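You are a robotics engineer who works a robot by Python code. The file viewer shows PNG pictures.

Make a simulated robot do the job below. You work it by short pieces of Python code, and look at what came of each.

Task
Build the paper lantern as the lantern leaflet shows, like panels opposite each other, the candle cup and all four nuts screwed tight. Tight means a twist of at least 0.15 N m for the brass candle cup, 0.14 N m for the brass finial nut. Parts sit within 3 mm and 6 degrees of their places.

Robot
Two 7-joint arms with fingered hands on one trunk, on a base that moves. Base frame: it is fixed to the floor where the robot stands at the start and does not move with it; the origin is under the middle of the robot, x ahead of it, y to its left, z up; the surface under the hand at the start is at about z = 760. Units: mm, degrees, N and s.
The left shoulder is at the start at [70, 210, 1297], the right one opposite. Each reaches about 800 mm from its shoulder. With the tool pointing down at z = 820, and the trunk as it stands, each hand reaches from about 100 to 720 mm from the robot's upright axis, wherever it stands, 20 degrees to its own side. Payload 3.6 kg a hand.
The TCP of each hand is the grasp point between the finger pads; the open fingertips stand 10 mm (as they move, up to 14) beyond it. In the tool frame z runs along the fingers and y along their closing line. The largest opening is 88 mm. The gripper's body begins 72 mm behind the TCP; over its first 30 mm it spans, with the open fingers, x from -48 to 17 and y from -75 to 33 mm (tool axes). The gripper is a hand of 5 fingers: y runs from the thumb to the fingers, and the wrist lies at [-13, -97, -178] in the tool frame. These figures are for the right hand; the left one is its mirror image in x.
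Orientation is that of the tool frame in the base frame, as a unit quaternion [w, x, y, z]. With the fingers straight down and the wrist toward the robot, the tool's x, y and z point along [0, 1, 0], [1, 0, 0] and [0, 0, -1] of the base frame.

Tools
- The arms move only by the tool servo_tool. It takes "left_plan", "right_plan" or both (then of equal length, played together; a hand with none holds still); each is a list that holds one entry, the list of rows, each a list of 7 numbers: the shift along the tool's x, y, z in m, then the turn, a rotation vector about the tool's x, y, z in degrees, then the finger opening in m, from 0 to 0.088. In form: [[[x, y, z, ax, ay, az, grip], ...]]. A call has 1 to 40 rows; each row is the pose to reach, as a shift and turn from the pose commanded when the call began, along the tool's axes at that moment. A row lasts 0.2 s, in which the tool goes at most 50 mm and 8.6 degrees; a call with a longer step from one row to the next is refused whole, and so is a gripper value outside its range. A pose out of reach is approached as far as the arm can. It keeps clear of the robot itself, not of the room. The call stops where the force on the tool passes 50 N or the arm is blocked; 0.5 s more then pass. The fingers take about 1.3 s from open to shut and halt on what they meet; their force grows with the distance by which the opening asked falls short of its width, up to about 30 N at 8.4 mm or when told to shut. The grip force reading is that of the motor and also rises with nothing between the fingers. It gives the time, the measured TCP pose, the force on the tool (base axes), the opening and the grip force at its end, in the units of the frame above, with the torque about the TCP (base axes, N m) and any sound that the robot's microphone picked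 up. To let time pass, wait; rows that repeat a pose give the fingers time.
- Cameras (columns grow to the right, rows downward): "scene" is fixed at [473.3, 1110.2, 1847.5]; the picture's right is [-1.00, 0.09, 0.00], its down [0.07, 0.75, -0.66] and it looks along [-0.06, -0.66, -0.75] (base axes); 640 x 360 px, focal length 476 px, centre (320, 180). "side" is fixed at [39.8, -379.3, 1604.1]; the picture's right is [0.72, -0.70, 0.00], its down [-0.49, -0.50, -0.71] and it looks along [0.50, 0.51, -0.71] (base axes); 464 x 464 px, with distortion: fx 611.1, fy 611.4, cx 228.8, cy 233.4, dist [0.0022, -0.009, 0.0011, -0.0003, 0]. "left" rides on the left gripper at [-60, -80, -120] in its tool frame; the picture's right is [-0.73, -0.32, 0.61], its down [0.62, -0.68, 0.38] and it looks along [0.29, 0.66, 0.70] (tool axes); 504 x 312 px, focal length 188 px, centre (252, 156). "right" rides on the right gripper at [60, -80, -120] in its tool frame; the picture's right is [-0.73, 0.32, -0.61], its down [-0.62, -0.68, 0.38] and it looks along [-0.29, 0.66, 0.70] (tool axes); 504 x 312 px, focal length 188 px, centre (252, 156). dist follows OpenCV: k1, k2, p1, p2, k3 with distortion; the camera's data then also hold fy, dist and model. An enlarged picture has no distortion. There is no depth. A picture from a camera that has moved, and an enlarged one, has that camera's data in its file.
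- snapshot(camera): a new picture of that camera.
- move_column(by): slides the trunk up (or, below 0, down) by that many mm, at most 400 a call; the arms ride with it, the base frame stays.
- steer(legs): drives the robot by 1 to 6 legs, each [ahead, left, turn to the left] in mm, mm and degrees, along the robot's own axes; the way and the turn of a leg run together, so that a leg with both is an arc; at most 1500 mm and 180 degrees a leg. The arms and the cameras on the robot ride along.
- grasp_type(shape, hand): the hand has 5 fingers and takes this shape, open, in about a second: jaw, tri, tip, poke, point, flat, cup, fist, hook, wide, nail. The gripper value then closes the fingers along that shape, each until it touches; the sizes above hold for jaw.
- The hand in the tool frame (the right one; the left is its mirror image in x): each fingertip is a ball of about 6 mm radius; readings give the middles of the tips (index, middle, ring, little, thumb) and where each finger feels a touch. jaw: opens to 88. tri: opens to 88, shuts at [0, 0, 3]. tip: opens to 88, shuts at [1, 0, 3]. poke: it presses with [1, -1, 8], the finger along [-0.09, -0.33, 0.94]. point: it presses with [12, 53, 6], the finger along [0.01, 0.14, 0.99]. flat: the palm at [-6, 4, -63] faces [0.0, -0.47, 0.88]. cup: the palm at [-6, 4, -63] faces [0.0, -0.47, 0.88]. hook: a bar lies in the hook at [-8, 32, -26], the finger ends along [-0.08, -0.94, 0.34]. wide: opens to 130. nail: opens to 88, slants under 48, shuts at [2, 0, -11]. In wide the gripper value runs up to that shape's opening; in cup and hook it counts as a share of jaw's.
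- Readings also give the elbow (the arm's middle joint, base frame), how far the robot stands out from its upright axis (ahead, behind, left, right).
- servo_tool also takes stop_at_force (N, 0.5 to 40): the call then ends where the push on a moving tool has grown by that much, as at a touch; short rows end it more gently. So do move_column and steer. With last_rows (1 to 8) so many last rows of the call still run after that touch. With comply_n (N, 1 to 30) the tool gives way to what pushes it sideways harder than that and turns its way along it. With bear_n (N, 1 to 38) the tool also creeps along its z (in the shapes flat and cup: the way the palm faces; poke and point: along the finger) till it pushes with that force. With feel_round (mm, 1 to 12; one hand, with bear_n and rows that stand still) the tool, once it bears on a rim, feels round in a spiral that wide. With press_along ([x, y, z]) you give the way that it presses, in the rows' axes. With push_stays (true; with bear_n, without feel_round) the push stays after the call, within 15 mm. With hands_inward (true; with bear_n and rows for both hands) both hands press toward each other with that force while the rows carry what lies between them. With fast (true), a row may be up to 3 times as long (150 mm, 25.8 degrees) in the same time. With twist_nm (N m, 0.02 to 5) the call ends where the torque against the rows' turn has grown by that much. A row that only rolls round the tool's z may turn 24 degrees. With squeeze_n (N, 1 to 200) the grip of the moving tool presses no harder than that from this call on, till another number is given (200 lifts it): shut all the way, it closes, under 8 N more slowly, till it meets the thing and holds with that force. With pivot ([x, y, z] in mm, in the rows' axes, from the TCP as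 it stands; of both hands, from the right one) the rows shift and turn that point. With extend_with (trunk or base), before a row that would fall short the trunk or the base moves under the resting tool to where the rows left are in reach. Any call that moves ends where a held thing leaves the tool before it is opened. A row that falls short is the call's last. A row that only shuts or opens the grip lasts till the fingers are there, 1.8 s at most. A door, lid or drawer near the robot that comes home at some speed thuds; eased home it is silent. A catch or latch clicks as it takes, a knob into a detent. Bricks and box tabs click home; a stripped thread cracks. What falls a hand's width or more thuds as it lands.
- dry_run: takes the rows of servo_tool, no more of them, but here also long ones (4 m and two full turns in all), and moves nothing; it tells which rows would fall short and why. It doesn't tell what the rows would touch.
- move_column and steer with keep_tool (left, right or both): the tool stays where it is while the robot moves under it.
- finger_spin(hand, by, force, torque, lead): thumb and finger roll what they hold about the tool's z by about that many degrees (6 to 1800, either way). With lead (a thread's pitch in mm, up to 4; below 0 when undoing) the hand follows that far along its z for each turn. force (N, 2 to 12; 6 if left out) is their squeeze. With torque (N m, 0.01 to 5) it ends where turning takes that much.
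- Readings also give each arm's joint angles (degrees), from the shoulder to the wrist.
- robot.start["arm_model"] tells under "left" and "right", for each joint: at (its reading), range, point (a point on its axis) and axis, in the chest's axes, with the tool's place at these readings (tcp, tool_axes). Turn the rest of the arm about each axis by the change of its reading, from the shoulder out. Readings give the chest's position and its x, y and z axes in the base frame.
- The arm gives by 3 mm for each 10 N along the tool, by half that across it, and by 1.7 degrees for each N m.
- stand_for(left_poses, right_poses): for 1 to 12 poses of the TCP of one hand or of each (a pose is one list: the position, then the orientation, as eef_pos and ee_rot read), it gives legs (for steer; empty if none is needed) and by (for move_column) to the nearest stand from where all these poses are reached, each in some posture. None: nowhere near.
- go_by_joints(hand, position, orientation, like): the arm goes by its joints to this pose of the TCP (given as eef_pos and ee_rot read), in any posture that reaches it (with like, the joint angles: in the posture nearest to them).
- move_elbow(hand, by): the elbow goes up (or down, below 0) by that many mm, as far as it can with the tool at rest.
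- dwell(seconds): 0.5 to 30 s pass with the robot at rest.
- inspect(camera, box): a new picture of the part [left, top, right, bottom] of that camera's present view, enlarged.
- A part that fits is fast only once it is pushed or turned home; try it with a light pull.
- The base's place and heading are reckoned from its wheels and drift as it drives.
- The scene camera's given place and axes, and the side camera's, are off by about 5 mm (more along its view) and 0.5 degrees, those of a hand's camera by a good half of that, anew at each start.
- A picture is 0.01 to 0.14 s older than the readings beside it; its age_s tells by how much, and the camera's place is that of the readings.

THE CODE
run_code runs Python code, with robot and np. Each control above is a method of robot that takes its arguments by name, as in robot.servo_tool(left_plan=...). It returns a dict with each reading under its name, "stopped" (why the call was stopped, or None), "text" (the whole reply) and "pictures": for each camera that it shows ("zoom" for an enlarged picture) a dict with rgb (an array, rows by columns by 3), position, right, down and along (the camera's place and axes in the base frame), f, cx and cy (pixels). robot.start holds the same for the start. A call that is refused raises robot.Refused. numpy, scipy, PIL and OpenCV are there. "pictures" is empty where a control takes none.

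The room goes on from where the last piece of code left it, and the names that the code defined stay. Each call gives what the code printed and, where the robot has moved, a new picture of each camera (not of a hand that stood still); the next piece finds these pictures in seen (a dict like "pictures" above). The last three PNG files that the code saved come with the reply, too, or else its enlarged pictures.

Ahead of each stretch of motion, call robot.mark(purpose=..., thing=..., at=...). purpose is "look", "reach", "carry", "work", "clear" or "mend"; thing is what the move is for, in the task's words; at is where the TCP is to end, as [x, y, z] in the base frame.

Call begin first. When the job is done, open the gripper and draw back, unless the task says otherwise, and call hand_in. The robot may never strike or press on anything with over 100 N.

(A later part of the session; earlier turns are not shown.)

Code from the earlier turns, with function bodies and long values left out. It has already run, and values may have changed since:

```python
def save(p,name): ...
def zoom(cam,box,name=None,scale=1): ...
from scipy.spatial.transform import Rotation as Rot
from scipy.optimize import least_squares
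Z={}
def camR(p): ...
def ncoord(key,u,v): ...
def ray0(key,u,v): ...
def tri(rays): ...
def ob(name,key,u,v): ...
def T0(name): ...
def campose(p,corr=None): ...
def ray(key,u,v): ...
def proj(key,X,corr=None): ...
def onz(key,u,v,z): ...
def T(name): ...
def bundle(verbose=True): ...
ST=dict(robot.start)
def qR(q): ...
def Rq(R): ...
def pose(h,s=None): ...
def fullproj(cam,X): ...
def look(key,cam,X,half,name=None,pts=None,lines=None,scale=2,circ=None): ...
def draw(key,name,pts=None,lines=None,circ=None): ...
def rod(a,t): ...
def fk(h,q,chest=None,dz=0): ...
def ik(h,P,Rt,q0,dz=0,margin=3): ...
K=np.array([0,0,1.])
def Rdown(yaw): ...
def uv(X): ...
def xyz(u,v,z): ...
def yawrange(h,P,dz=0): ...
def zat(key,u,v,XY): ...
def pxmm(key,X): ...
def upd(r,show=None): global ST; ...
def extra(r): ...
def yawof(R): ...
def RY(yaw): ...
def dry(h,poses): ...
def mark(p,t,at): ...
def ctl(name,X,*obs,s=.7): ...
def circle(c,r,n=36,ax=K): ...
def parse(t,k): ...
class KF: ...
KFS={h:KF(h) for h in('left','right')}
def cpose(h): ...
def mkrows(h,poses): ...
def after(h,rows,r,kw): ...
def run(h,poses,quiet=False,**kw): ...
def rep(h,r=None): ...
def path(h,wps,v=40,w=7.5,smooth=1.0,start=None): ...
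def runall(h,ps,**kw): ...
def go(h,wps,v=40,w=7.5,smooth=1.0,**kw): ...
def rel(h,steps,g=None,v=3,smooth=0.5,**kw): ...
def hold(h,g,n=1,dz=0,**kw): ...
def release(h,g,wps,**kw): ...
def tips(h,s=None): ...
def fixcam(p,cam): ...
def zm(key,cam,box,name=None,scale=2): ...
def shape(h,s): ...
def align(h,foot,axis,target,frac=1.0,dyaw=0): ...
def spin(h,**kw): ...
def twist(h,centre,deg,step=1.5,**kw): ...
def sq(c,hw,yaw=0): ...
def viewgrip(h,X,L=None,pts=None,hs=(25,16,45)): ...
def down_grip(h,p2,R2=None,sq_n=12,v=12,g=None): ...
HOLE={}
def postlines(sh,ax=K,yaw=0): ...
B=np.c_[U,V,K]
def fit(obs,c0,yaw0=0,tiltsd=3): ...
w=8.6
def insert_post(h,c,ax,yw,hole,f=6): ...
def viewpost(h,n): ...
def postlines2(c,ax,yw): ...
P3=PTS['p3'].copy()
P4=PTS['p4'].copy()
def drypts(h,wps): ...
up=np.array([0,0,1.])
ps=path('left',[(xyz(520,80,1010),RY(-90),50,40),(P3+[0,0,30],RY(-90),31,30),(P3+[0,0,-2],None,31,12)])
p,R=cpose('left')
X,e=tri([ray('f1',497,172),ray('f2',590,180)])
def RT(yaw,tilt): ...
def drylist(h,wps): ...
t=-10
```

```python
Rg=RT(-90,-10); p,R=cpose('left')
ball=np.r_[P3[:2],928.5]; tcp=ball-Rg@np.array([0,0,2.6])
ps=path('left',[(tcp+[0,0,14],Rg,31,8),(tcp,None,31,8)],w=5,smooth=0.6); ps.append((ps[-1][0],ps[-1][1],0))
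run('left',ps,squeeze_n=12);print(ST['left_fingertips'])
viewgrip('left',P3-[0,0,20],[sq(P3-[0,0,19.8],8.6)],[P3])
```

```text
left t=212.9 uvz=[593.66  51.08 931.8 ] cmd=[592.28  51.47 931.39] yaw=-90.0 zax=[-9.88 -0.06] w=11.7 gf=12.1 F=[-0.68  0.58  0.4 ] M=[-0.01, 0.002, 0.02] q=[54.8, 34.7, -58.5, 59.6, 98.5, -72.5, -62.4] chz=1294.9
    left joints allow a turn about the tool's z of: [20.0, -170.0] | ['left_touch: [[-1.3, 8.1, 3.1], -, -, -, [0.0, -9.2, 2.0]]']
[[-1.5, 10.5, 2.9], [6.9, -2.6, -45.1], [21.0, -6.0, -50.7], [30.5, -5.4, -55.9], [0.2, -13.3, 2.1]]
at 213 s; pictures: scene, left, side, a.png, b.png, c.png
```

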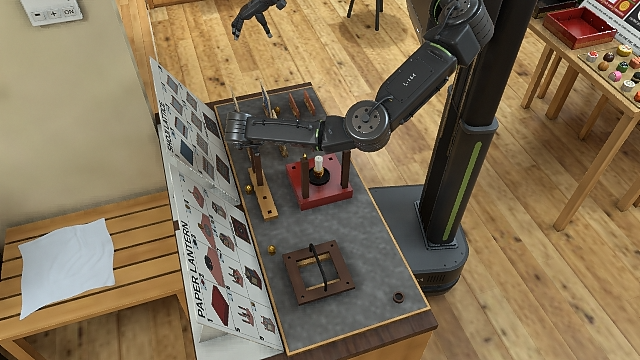

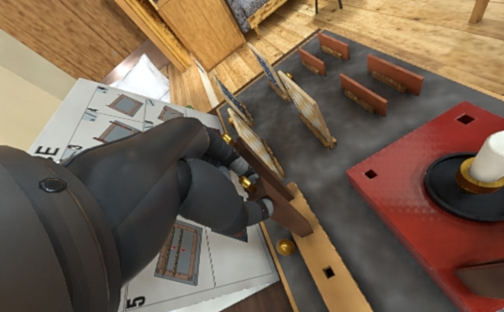

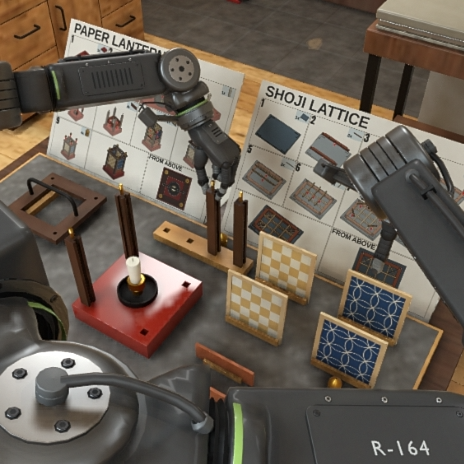

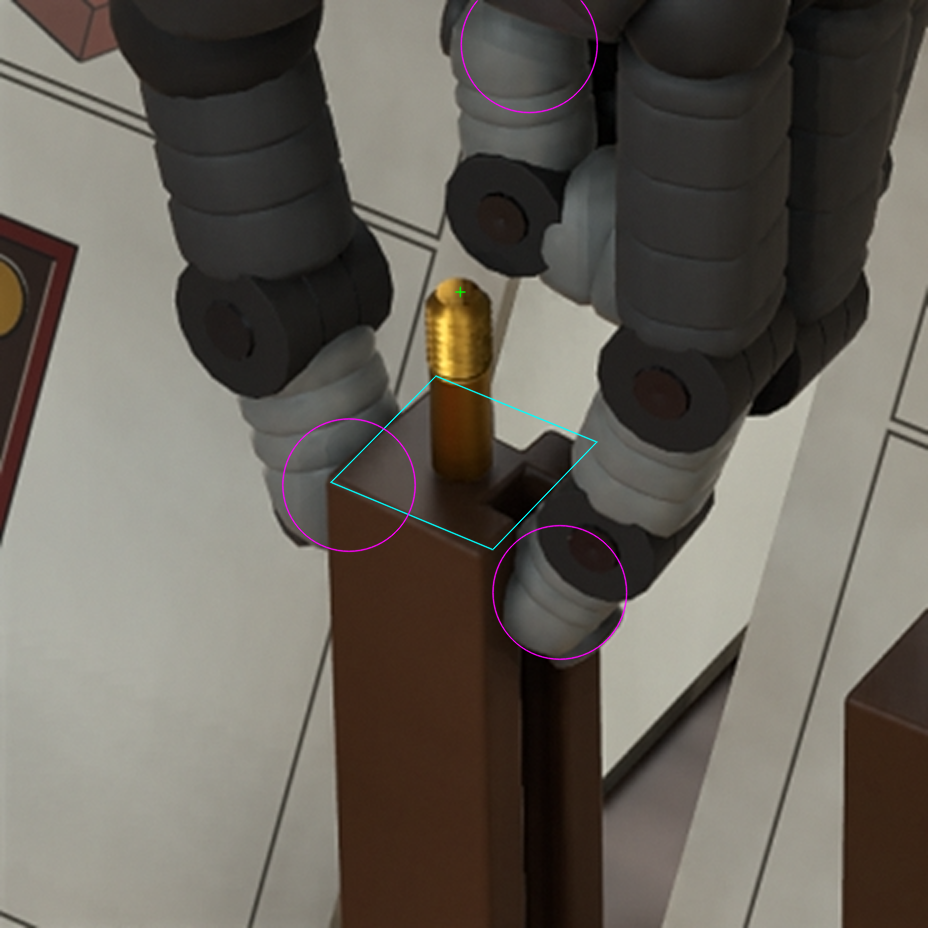

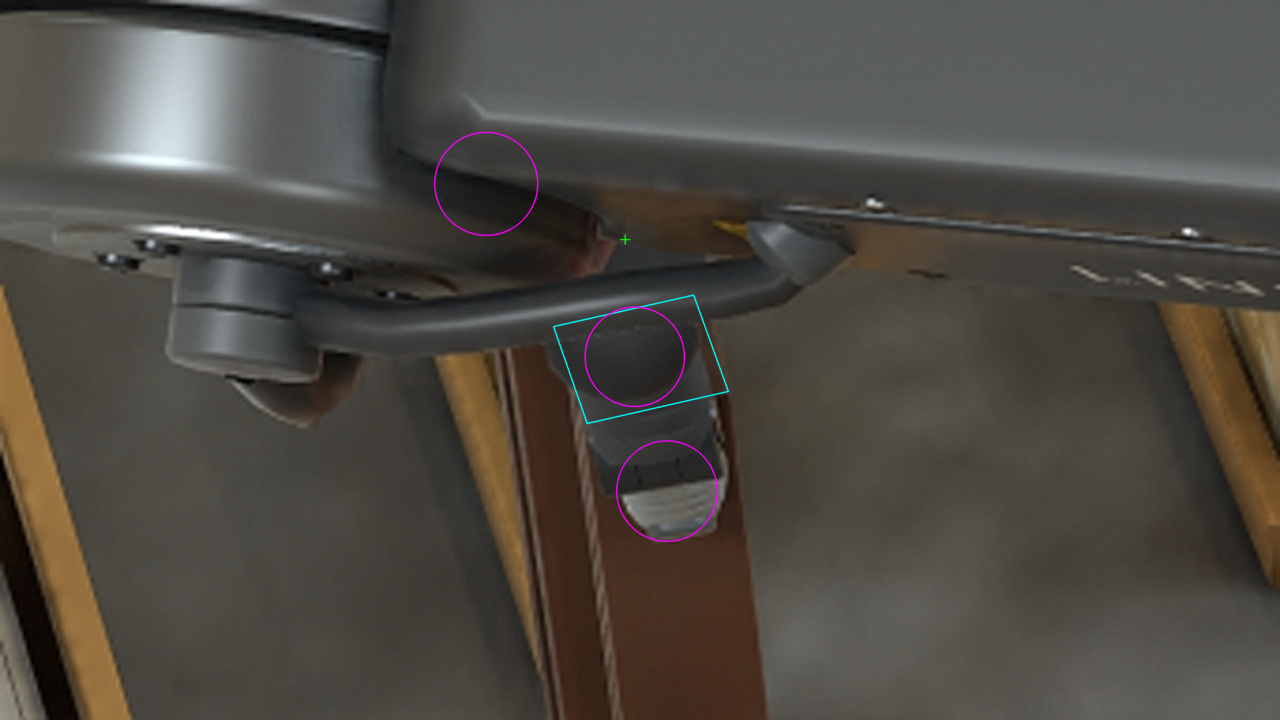

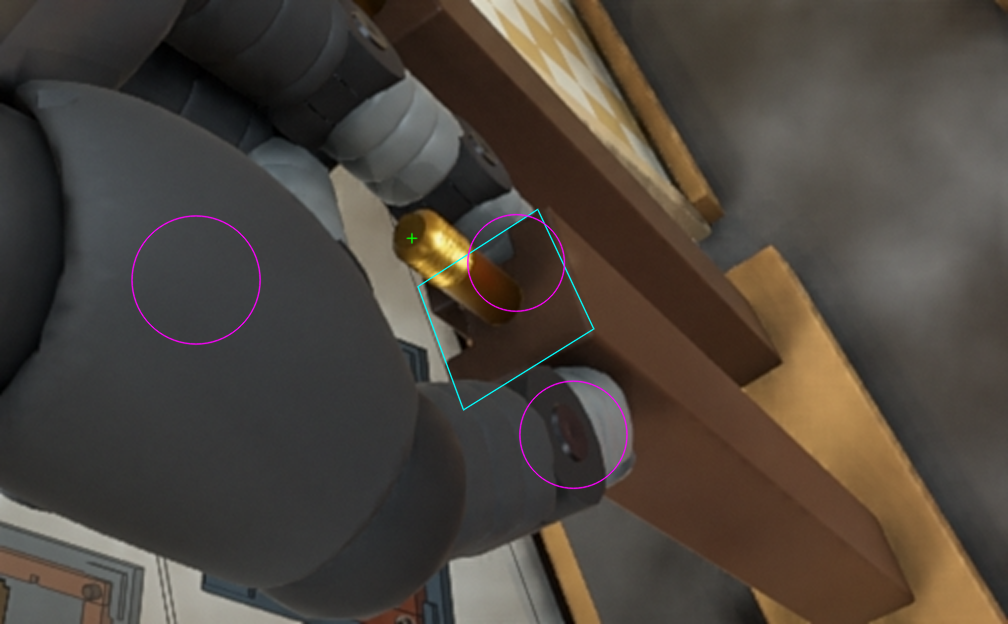

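```python
p,R=cpose('left'); POFF=R.T@(np.r_[P3[:2],790.0]-p); PAX=R.T@K
def column(by,**kw):
    z0=ST['chest position'][2]; r=upd(robot.move_column(by=by,**kw)); dz=ST['chest position'][2]-z0
    for h in KFS:
        if kw.get('keep_tool') not in(h,'both'): KFS[h].p=KFS[h].p+[0,0,dz]
        KFS[h].loosen(1.5,.1); KFS[h].meas()
    print('column',dz,extra(r)); return r
Rt=RT(0,-10); tg=HOLE['NR']+[0,0,22]-Rt@POFF
mark('carry','post',tg-[0,0,22])
column(60); rep('left')
ps=path('left',[(xyz(500,35,990),RT(-55,-10),0),(tg+[0,0,8],Rt,0),(tg,None,0,8)],w=8);r=dry('left',ps)
def viewpost(h,n):
    p,R=cpose(h); sh=p+R@POFF
    L=postlines2(sh,R@PAX,0)+[sq(HOLE[n],6.1)]
    look('f1','side',HOLE[n]+[0,0,18],22,'a.png',lines=L);look('f2','scene',HOLE[n]+[0,0,18],14,'b.png',lines=L);look('f4','side',HOLE[n]+[0,0,100],60,'c.png',lines=L); return sh
if 'every row' in r['text']:
    runall('left',ps); sh=viewpost('left','NR')
```

```text
(pose differs from commanded) [ 0.61 -0.46 -3.8 ] [-0.06  0.1  -0.06]
column 62.19999999999982 
left t=214.2 uvz=[591.98  51.39 991.4 ] cmd=[592.03  51.41 991.77] yaw=-89.9 zax=[-9.87 -0.1 ] w=11.6 gf=12.6 F=[-0.41 -0.83 -0.2 ] M=[0.039, 0.032, 0.01] q=[54.7, 34.4, -58.5, 58.9, 98.5, -72.5, -62.9] chz=1357.1
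dry 15 : every row is in reach | left fingertips at the last pose, as now bent (base frame): [[359.0, 130.0, 973.0], [343.0, 142.0, 1024.0], [338.0, 156.0, 1026.0], [335.0, 166.0, 1028.0], [337.0, 124.0, 974.0]]
left t=218.2 uvz=[370.96  41.19 977.  ] cmd=[370.19  40.74 976.15] yaw=0.1 zax=[-0.06 -9.97] w=10.8 gf=11.7 F=[-0.63  0.36  0.1 ] M=[-0.029, 0.007, 0.05] q=[-19.1, 16.1, -23.2, 136.3, -12.1, -78.7, 45.5] chz=1358.1
    left joints allow a turn about the tool's z of: [320.0, -10.0] | ['left_touch: [[-1.4, 9.1, 3.0], -, -, -, [-0.8, -7.5, 2.0]]']
at 218 s; pictures: scene, right, left, side, a.png, b.png, c.png
```

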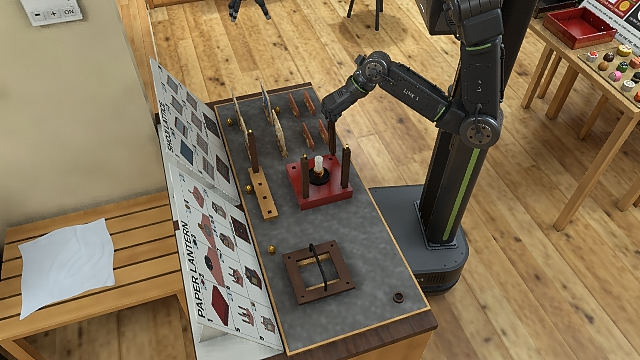

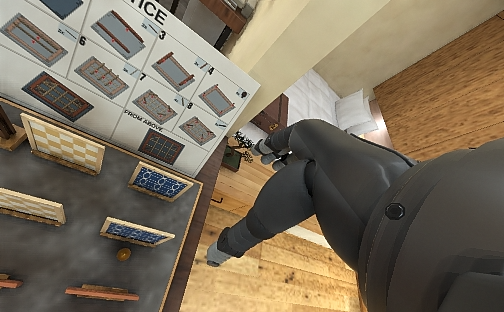

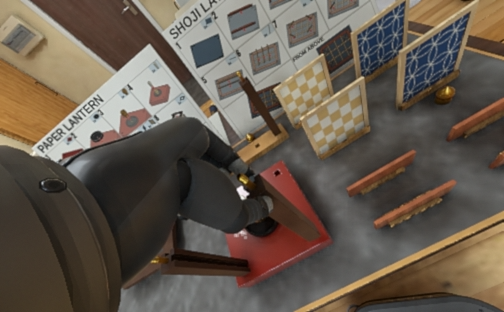

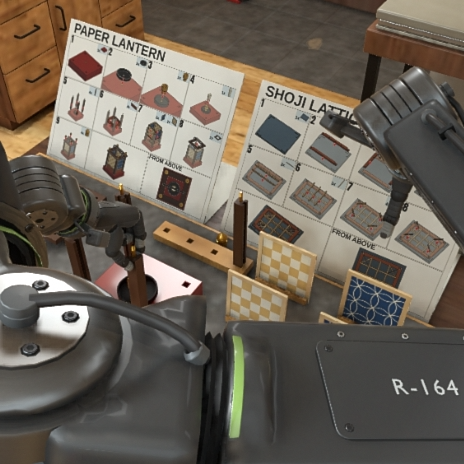

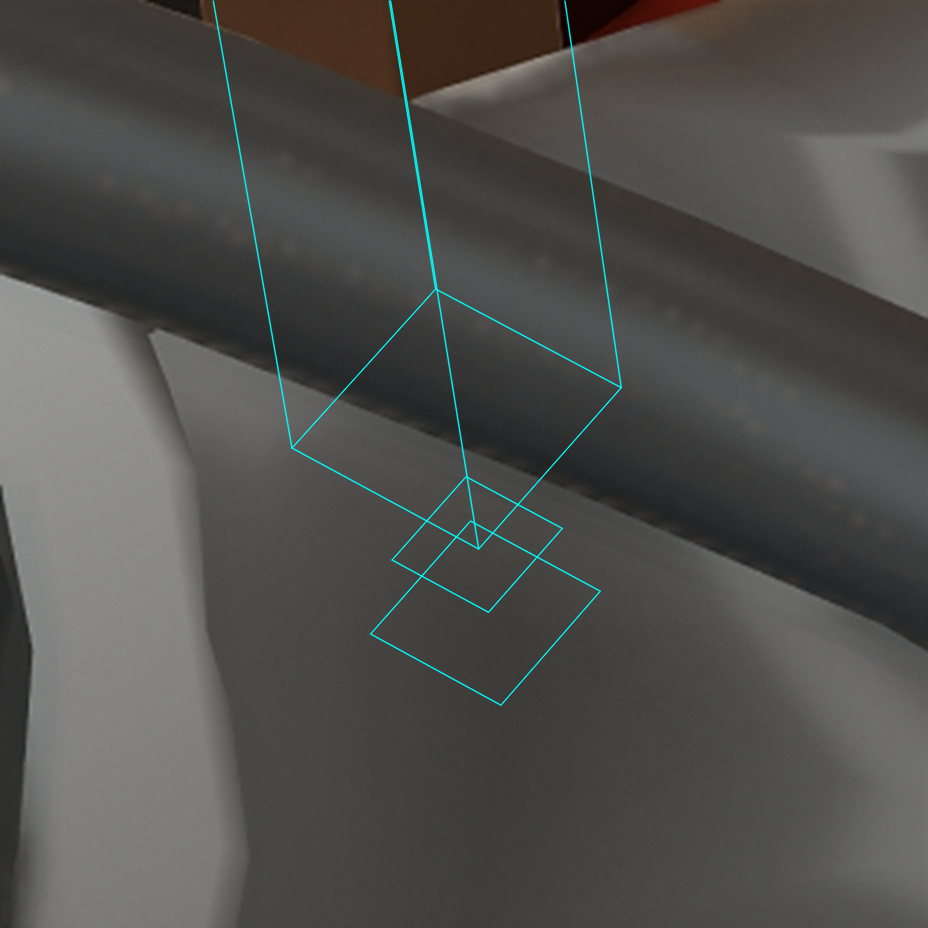

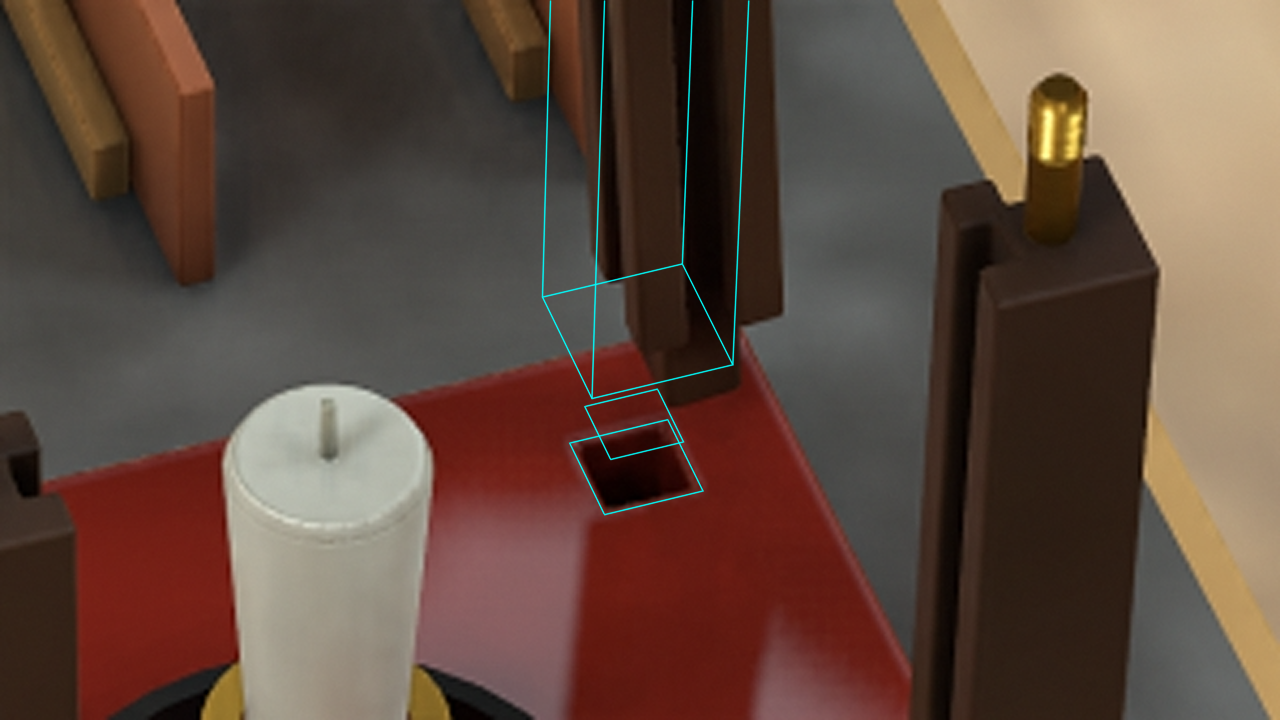

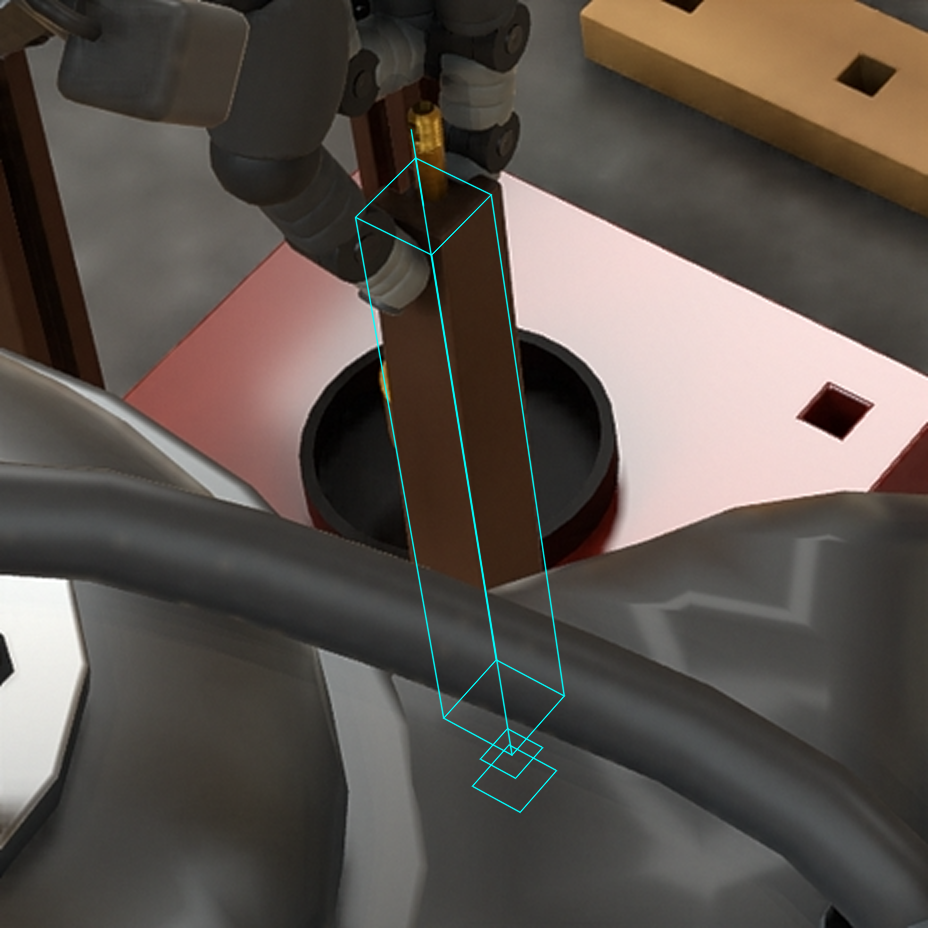

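```python
look('f5','scene',HOLE['NR']+[0,0,165],14,'a.png');look('f6','left',HOLE['NR']+[0,0,90],55,'b.png',lines=[sq(HOLE['NR'],6.1),sq(HOLE['FR'],6.1)]);look('f7','side',HOLE['NR']+[0,0,150],30,'c.png')
```

```text
at 218 s; pictures: a.png, b.png, c.png
```

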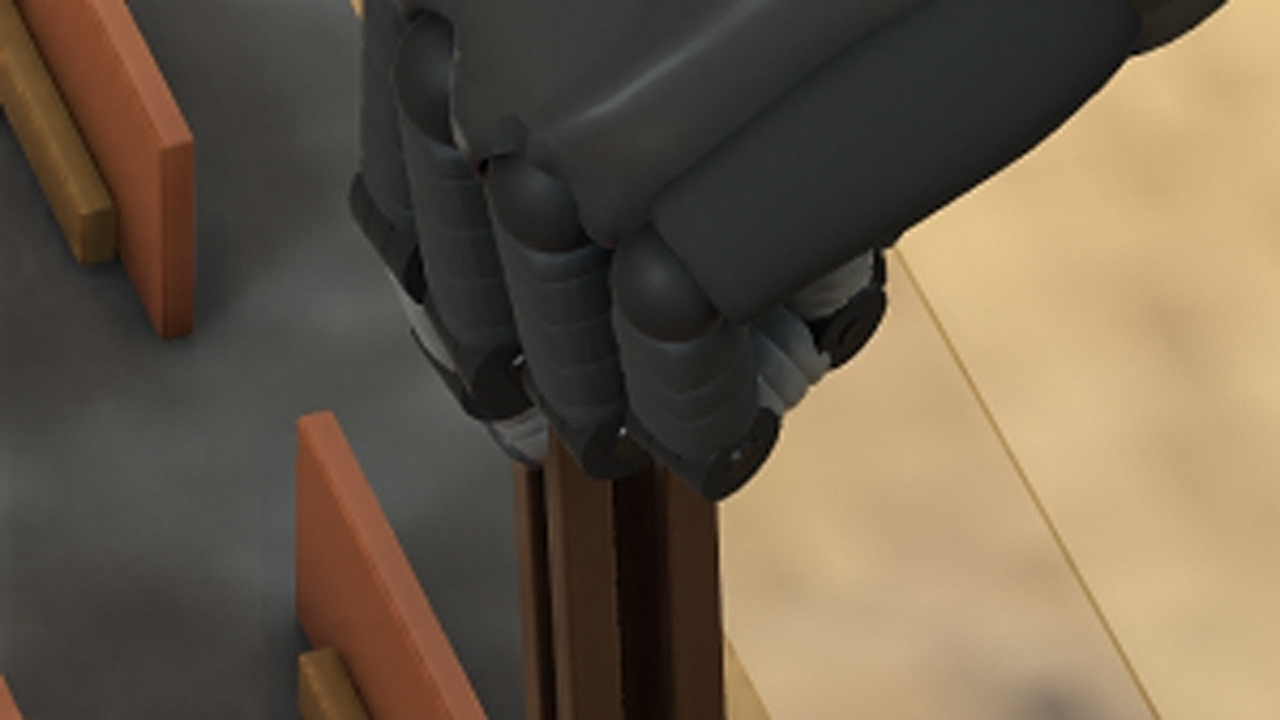

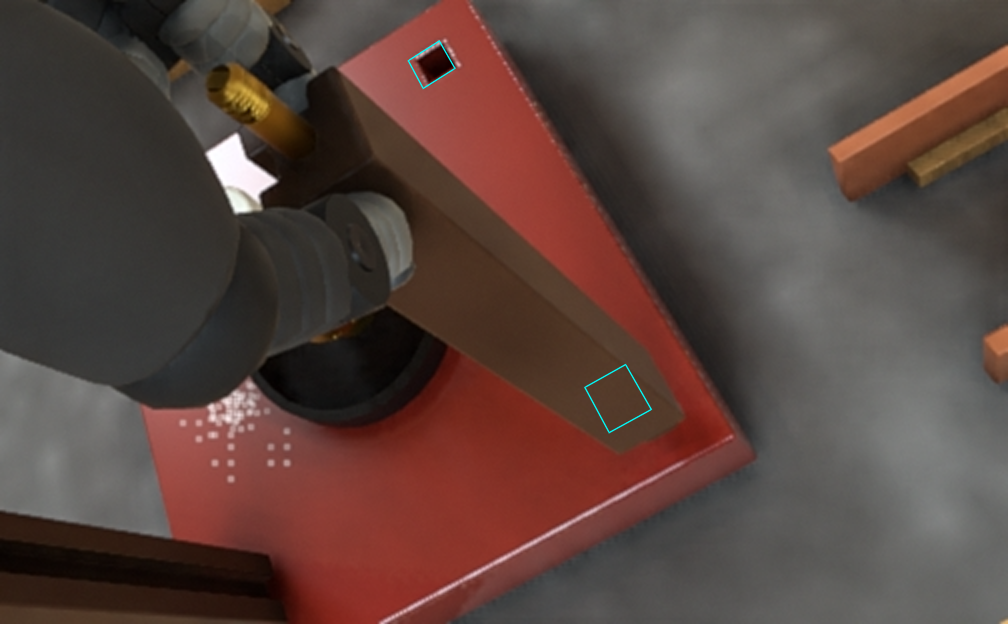

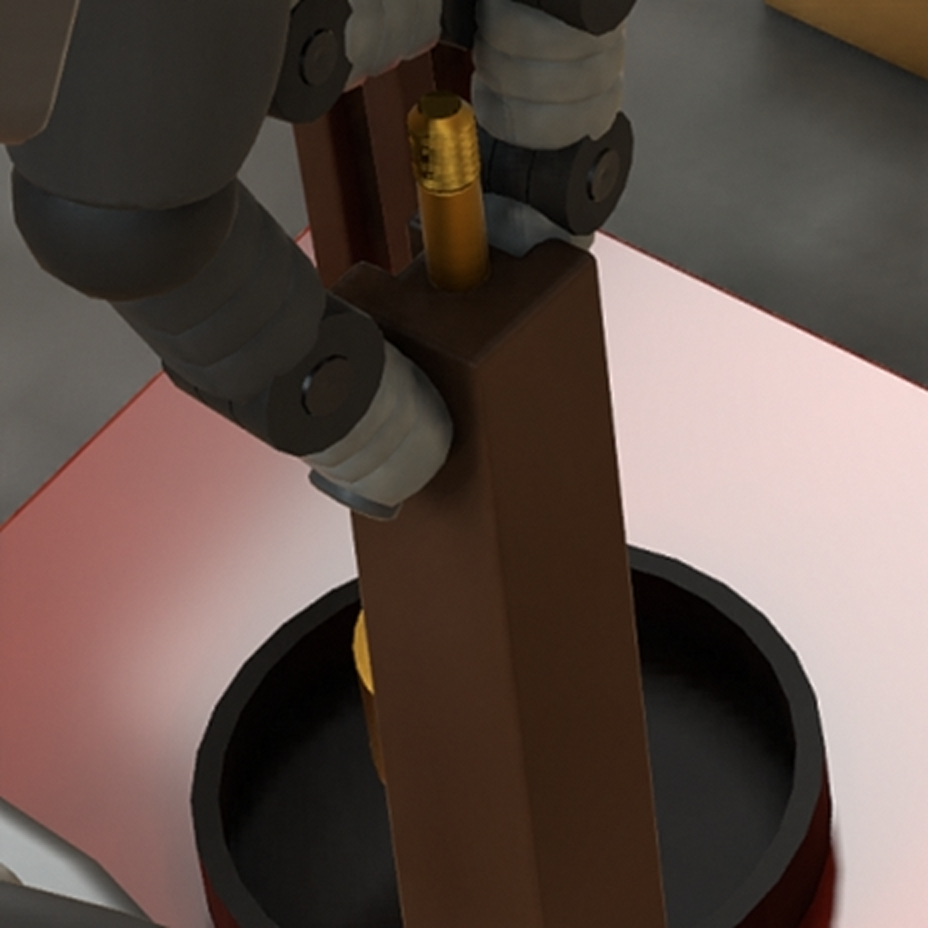

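```python
def fit(obs,c0,yaw0=0,tiltsd=10,yawsd=10):
    def res(x,det=False):
        R=B@Rot.from_rotvec(np.radians([x[3],x[4],0])).as_matrix()@rod(K,np.radians(x[5])); out=[];dd=[]
        for o in obs:
            k,q,m=o[:3]; X=x[:3]+R@np.array(m,float); sg=0.3 if Z[k]['cam'] in('side','scene') else 0.9
            a=proj(k,X)[0]
            if len(o)==3: e=(a-q)*pxmm(k,X)
            else:
                b=proj(k,x[:3]+R@np.array(o[3],float))[0]; d=(b-a)/np.linalg.norm(b-a); e=np.array([(d[0]*(q[1]-a[1])-d[1]*(q[0]-a[0]))*pxmm(k,X)])
            out+=list(e/sg); dd.append(np.linalg.norm(e))
        return dd if det else np.r_[out,x[3:5]/tiltsd,(x[5]-yaw0)/yawsd]
    s=least_squares(res,np.r_[c0,0,0,yaw0]); x=s.x; R=B@Rot.from_rotvec(np.radians([x[3],x[4],0])).as_matrix()
    sd=np.sqrt(np.diag(np.linalg.inv(s.jac.T@s.jac)))
    print('fit',uv(x[:3]),'lean',np.degrees(uv(R[:,2])[:2]),'yaw %.1f'%x[5],'sd',sd,'res',np.round(res(x,True),1))
    return x[:3],R[:,2],x[5]
H=147.7
def edge(k,q,a,b): return (k,q,(a*w,b*w,0),(a*w,b*w,H))
obs=[('f7',(441,106),(0,0,167.5)),('f7',(474,364),(-w,-w,H)),('f7',(596,256),(w,-w,H)),edge('f7',(667,925),1,-1),edge('f7',(404,925),-1,1),edge('f7',(543,925),-1,-1),
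 edge('f1',(200,10),-1,1),edge('f1',(563,30),1,-1),('f2',(784,314),(-w,w,0)),('f2',(594,252),(w,-w,0)),('f2',(739,387),(-4.5,4.5,-15.5)),('f2',(670,405),(4.5,4.5,-15.5)),
 edge('f5',(527,710),1,-1),edge('f5',(724,710),-1,1),('f6',(615,455),(-w,w,0)),('f6',(683,417),(-w,-w,0))]
c,ax,yw=fit(obs,sh);print(uv(HOLE['NR']))
p2,R2=align('left',c,ax,HOLE['NR']+[0,0,17.5],1.0,-yw);print(uv(p2),np.degrees(uv(R2[:,2])[:2]))
dry('left',path('left',[(p2,R2,0,3.5),(p2-[0,0,20],None,0,4)]))
```

```text
fit [361.66  34.29 835.2 ] lean [4.66 2.32] yaw -0.1 sd [0.15 0.34 0.4  0.23 0.17 0.68] res [0.2 0.1 0.1 0.  0.3 0.1 0.5 0.2 0.  0.1 0.4 0.3 0.  0.  0.5 0.8]
[369.18  39.14 811.6 ]
[366.2   39.86 970.43] [ 4.55 -7.67]
dry 10 : every row is in reach | left fingertips at the last pose, as now bent (base frame): [[355.0, 127.0, 948.0], [336.0, 138.0, 998.0], [332.0, 152.0, 1001.0], [328.0, 161.0, 1004.0], [335.0, 122.0, 947.0]]
at 218 s; pictures: scene, side
```

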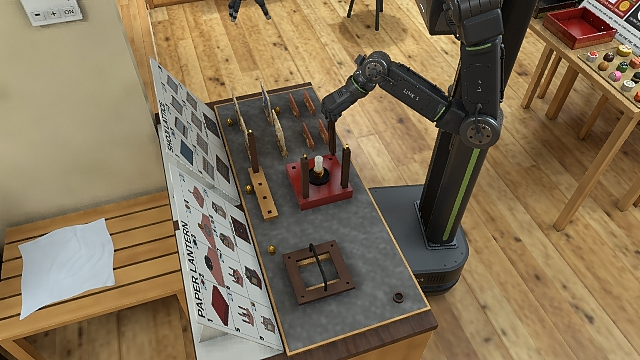

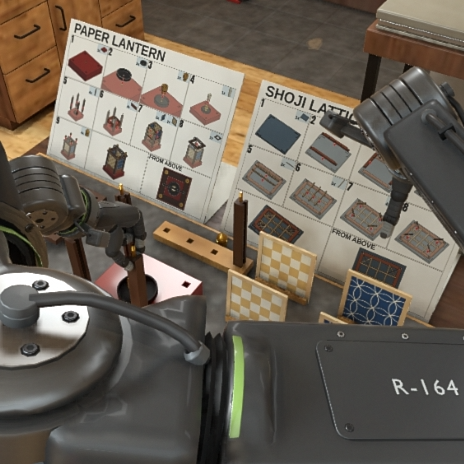

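```python
p2,R2=align('left',c,ax,HOLE['NR']+[0,0,19],1.0,-yw)
go('left',[(p2,R2,0,5)],w=3,smooth=0.7)
L=postlines2(HOLE['NR']+[0,0,19],K,0)+[sq(HOLE['NR'],6.1)]
look('f2','scene',HOLE['NR']+[0,0,18],14,'a.png',lines=L);look('f7','side',HOLE['NR']+[0,0,110],40,'b.png',lines=L);look('f5','scene',HOLE['NR']+[0,0,110],14,'c.png',lines=L)
```

```text
(pose differs from commanded) [-2.83 -1.84 -0.93] [-0.03  0.31  0.06]
left t=219.9 uvz=[363.37  38.02 971.  ] cmd=[363.48  38.09 971.04] yaw=0.1 zax=[ 4.35 -7.68] w=10.8 gf=12.2 F=[ 0.   -0.41 -0.2 ] M=[-0.015, -0.017, 0.0] q=[-23.5, 12.1, -24.1, 135.8, -20.9, -73.1, 42.9] chz=1357.7
    left joints allow a turn about the tool's z of: [320.0, -20.0] | ['left_touch: [[-0.3, 8.2, 2.6], -, -, -, [-1.2, -7.3, 1.8]]']
at 220 s; pictures: scene, left, side, a.png, b.png, c.png
```

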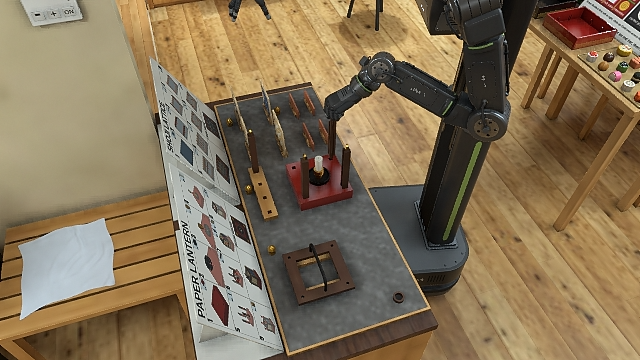

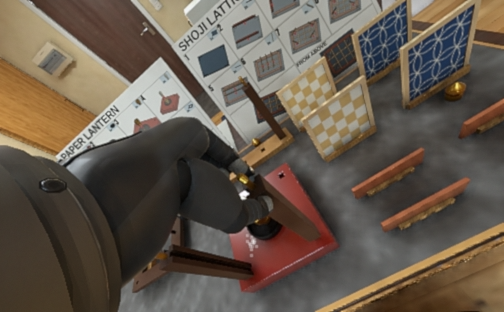

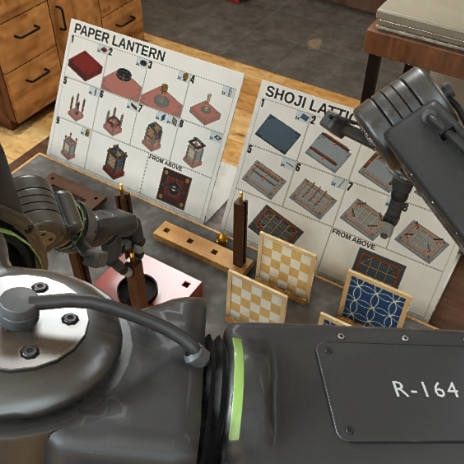

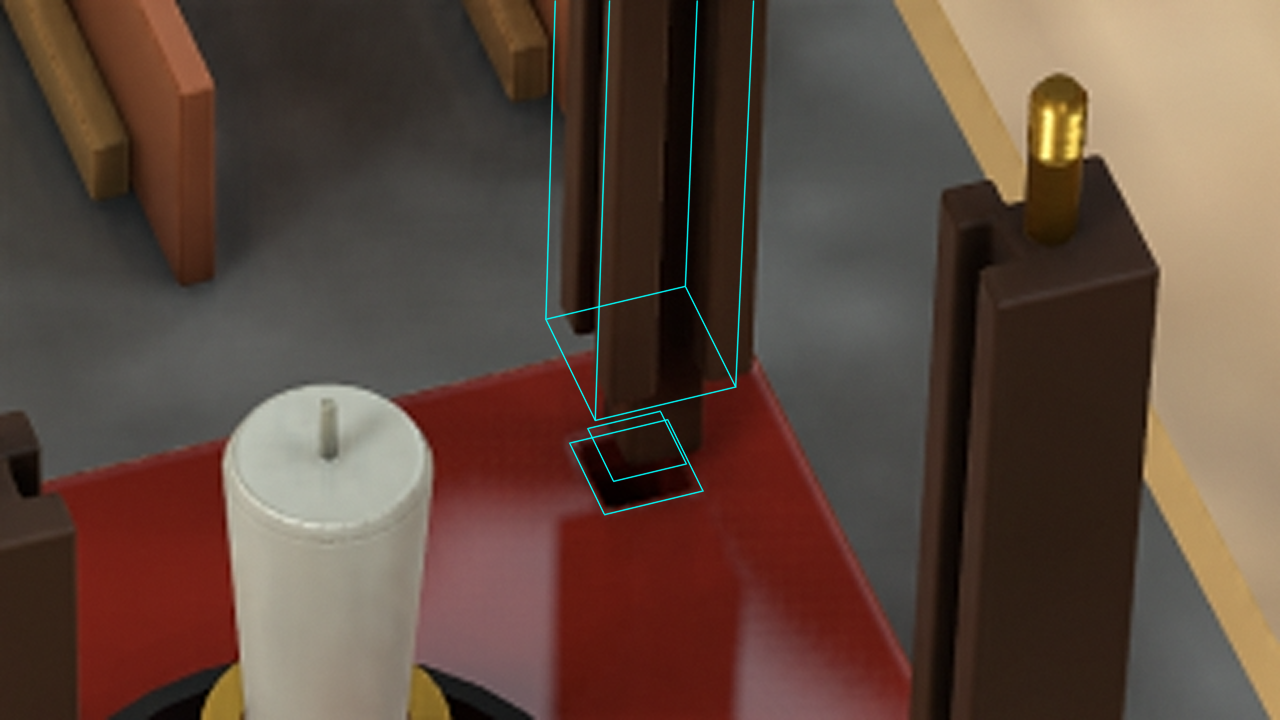

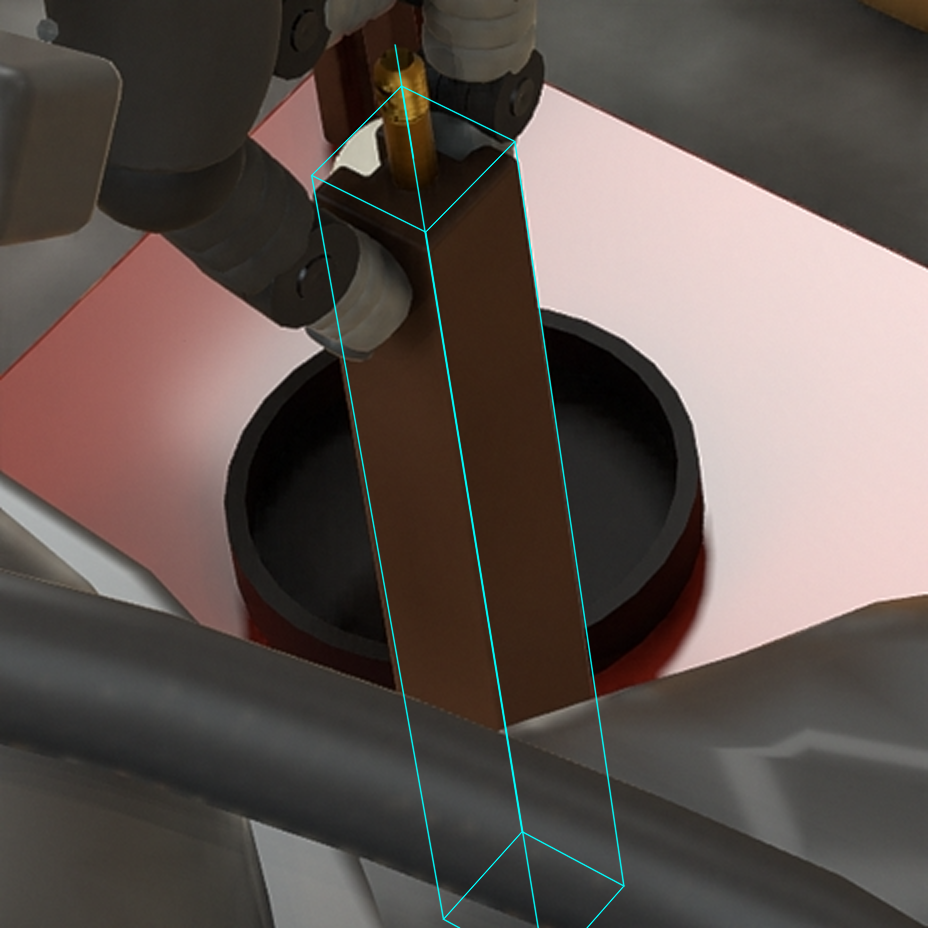

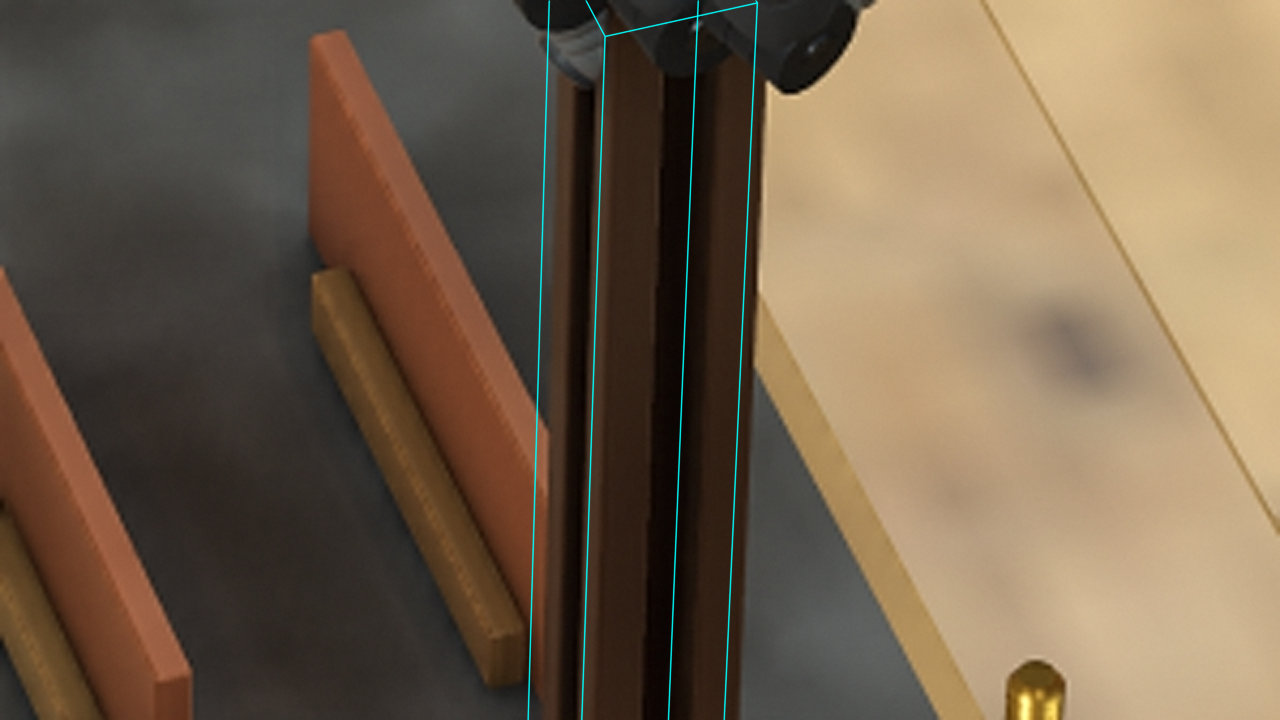

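```python
obs=[('f7',(399,60),(0,0,167.5)),('f7',(428,248),(-w,-w,H)),('f7',(520,159),(w,-w,H)),edge('f7',(592,690),1,-1),edge('f7',(396,685),-1,1),
 ('f2',(752,371),(-w,w,0)),('f2',(560,305),(w,-w,0)),('f2',(702,447),(-4.5,4.5,-15.5)),('f2',(630,465),(4.5,4.5,-15.5)),
 edge('f5',(558,100),1,-1),edge('f5',(766,100),-1,1),edge('f5',(545,710),1,-1),edge('f5',(741,710),-1,1)]
c,ax,yw=fit(obs,HOLE['NR']+[0,0,19])
p2,R2=align('left',c,ax,HOLE['NR']+[0,0,18],0.5,0)
r=go('left',[(p2,R2,0,1.5),(p2-[0,0,6],None,0,2),(p2-[0,0,21],None,0,3.5)],smooth=0.4,stop_at_force=5);print(p2[2]-18)
L=postlines2(HOLE['NR'],K,0)
look('f2','scene',HOLE['NR']+[0,0,18],14,'a.png',lines=L);look('f7','side',HOLE['NR']+[0,0,110],40,'b.png',lines=L)
```

```text
fit [366.76  37.9  831.29] lean [ 0.04 -0.43] yaw 0.1 sd [0.16 0.57 0.63 0.35 0.21 0.78] res [0.1 0.1 0.3 0.1 0.2 0.1 0.3 0.2 0.1 0.2 0.1 0.2 0.2]
   (pose differs from commanded) [3.59 0.98 5.05] [0.21 0.11 0.02]
left t=222.8 uvz=[369.43  40.85 953.4 ] cmd=[369.4   40.84 953.36] yaw=0.1 zax=[ 4.28 -7.73] w=10.9 gf=11.9 F=[ 0.36 -0.19  0.9 ] M=[-0.044, 0.031, 0.01] q=[-23.9, 12.6, -23.1, 132.5, -20.3, -69.4, 43.9] chz=1357.7
    left joints allow a turn about the tool's z of: [310.0, -30.0] | stopped in row 11 (left hand): the force on the tool changed by as much as was asked; the commanded pose now lies on the row's line, as far along as the tool got | ['left_touch: [[-1.0, 9.1, 3.1], -, -, -, [-1.1, -7.5, 1.7]]']
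951.3475084341217
at 223 s; pictures: scene, left, side, a.png, b.png
```

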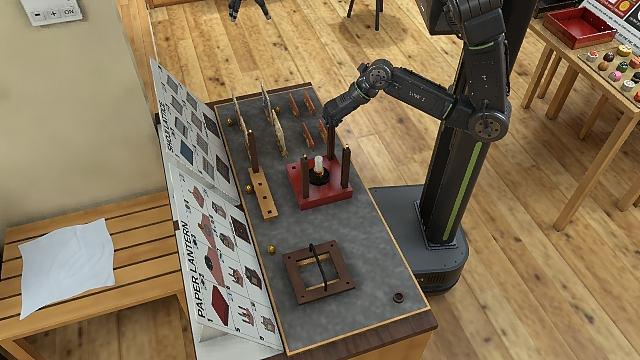

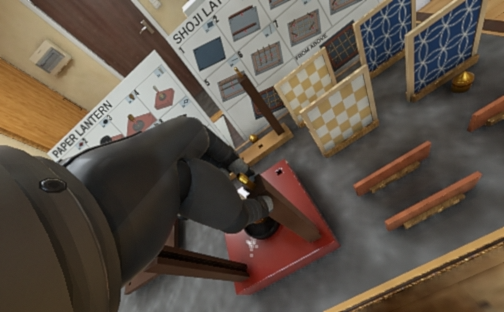

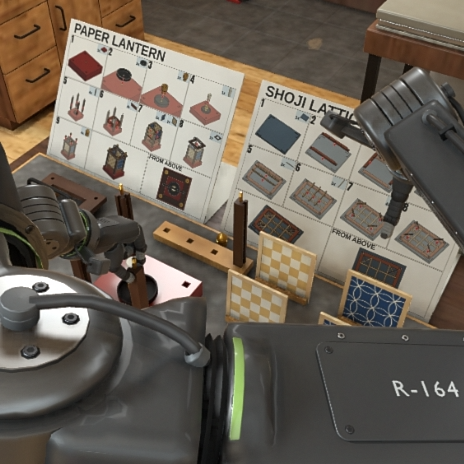

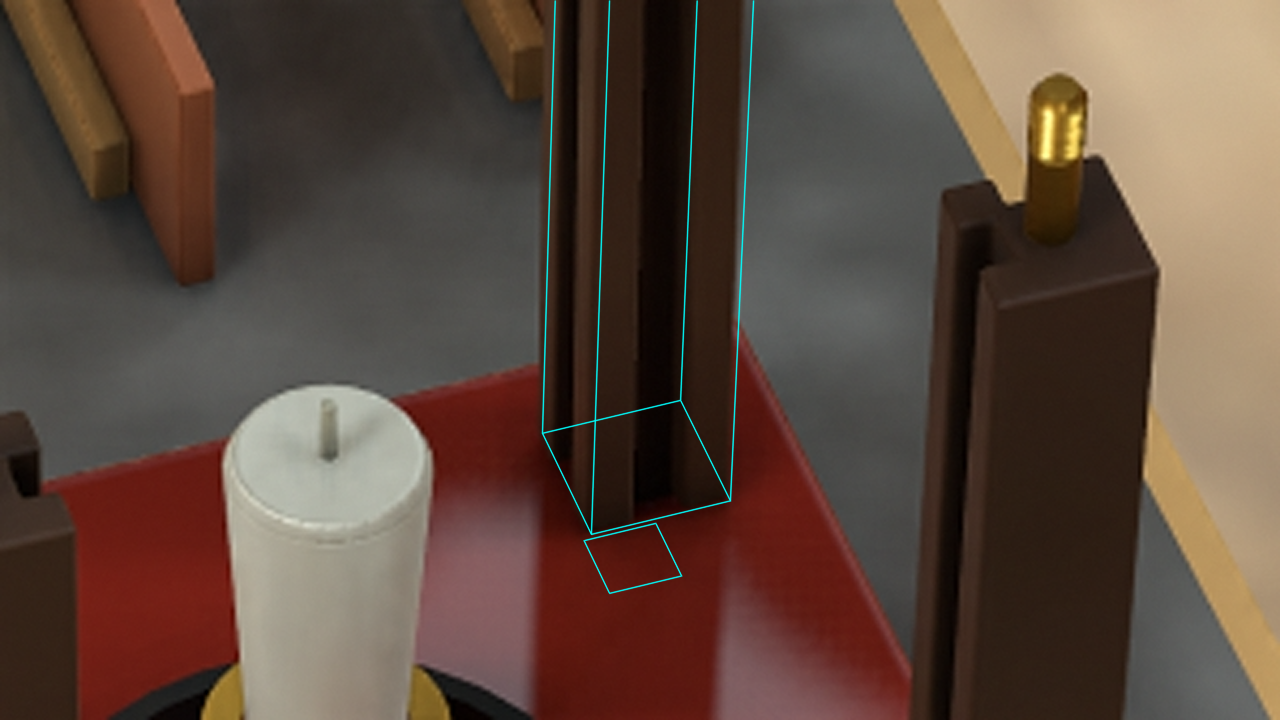

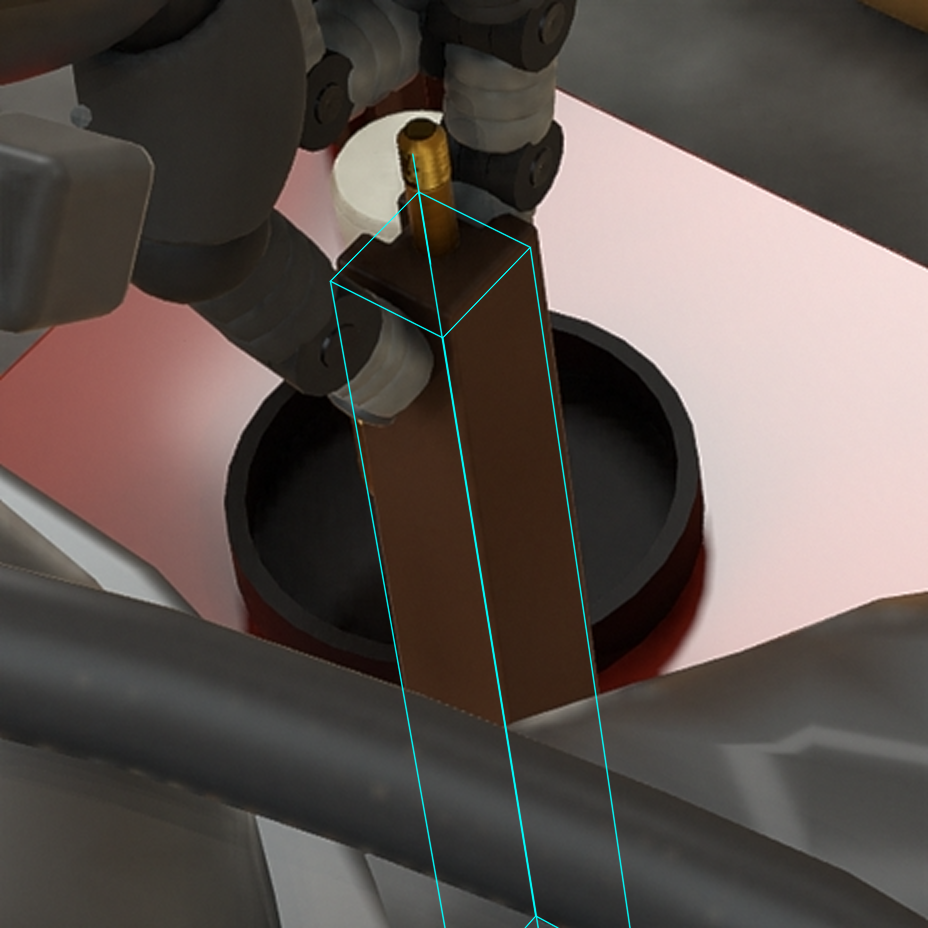

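```python
p,R=cpose('left')
drylist('left',[(p+45*up,-5,t),(P4+30*up,0,t),(P4-29*up,0,t),(P4+25*up,0,t),(HOLE['FR']+165*up,-180,t),(HOLE['FR']+140*up,-180,t),(HOLE['FR']+185*up,-180,t)])
mark('clear','post',p+[0,0,44])
runall('left',release('left',31,[(p+xyz(0,0,44),RT(-5,-10),31,20)]))
Rg=RT(0,-10); ball=np.r_[P4[:2],928.5]; tcp=ball-Rg@np.array([0,0,2.6])
mark('reach','post',tcp)
go('left',[(tcp+[0,0,58],Rg,31,40),(tcp+[0,0,24],None,31,12)])
viewgrip('left',P4-[0,0,10],[sq(P4-[0,0,19.8],8.6)],[P4])
```

```text
[1, 2, 3, 4, 7, 8, 9] left hand would fall short: row 7, 8, 9 (row 7: joint 6, 7 at its end (1 is at the shoulder); short by 18.0 mm and 126.0 degrees; another posture of the arm reaches the last pose; with extend_with the robot looks for a place from which the rows are in reach) 
left t=225.5 uvz=[366.18  41.45 997.3 ] cmd=[367.69  41.16 997.33] yaw=-4.9 zax=[-0.62 -9.96] w=32.2 gf=0.1 F=[-0.48 -0.29  0.4 ] M=[-0.002, -0.01, -0.02] q=[-19.6, 14.9, -20.4, 140.3, -7.7, -80.4, 37.6] chz=1357.7
    left joints allow a turn about the tool's z of: [310.0, 0.0] | []
left t=228.3 uvz=[590.99  -1.72 954.  ] cmd=[591.03  -1.89 954.44] yaw=-0.0 zax=[-0.07 -9.92] w=32.1 gf=0.0 F=[-0.12  0.34 -0.7 ] M=[-0.007, 0.012, 0.0] q=[20.0, 12.5, -23.0, 91.0, 3.6, -69.5, 41.4] chz=1356.4
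    left joints allow a turn about the tool's z of: [120.0, -20.0] | []
at 228 s; pictures: scene, left, side, a.png, b.png, c.png
```

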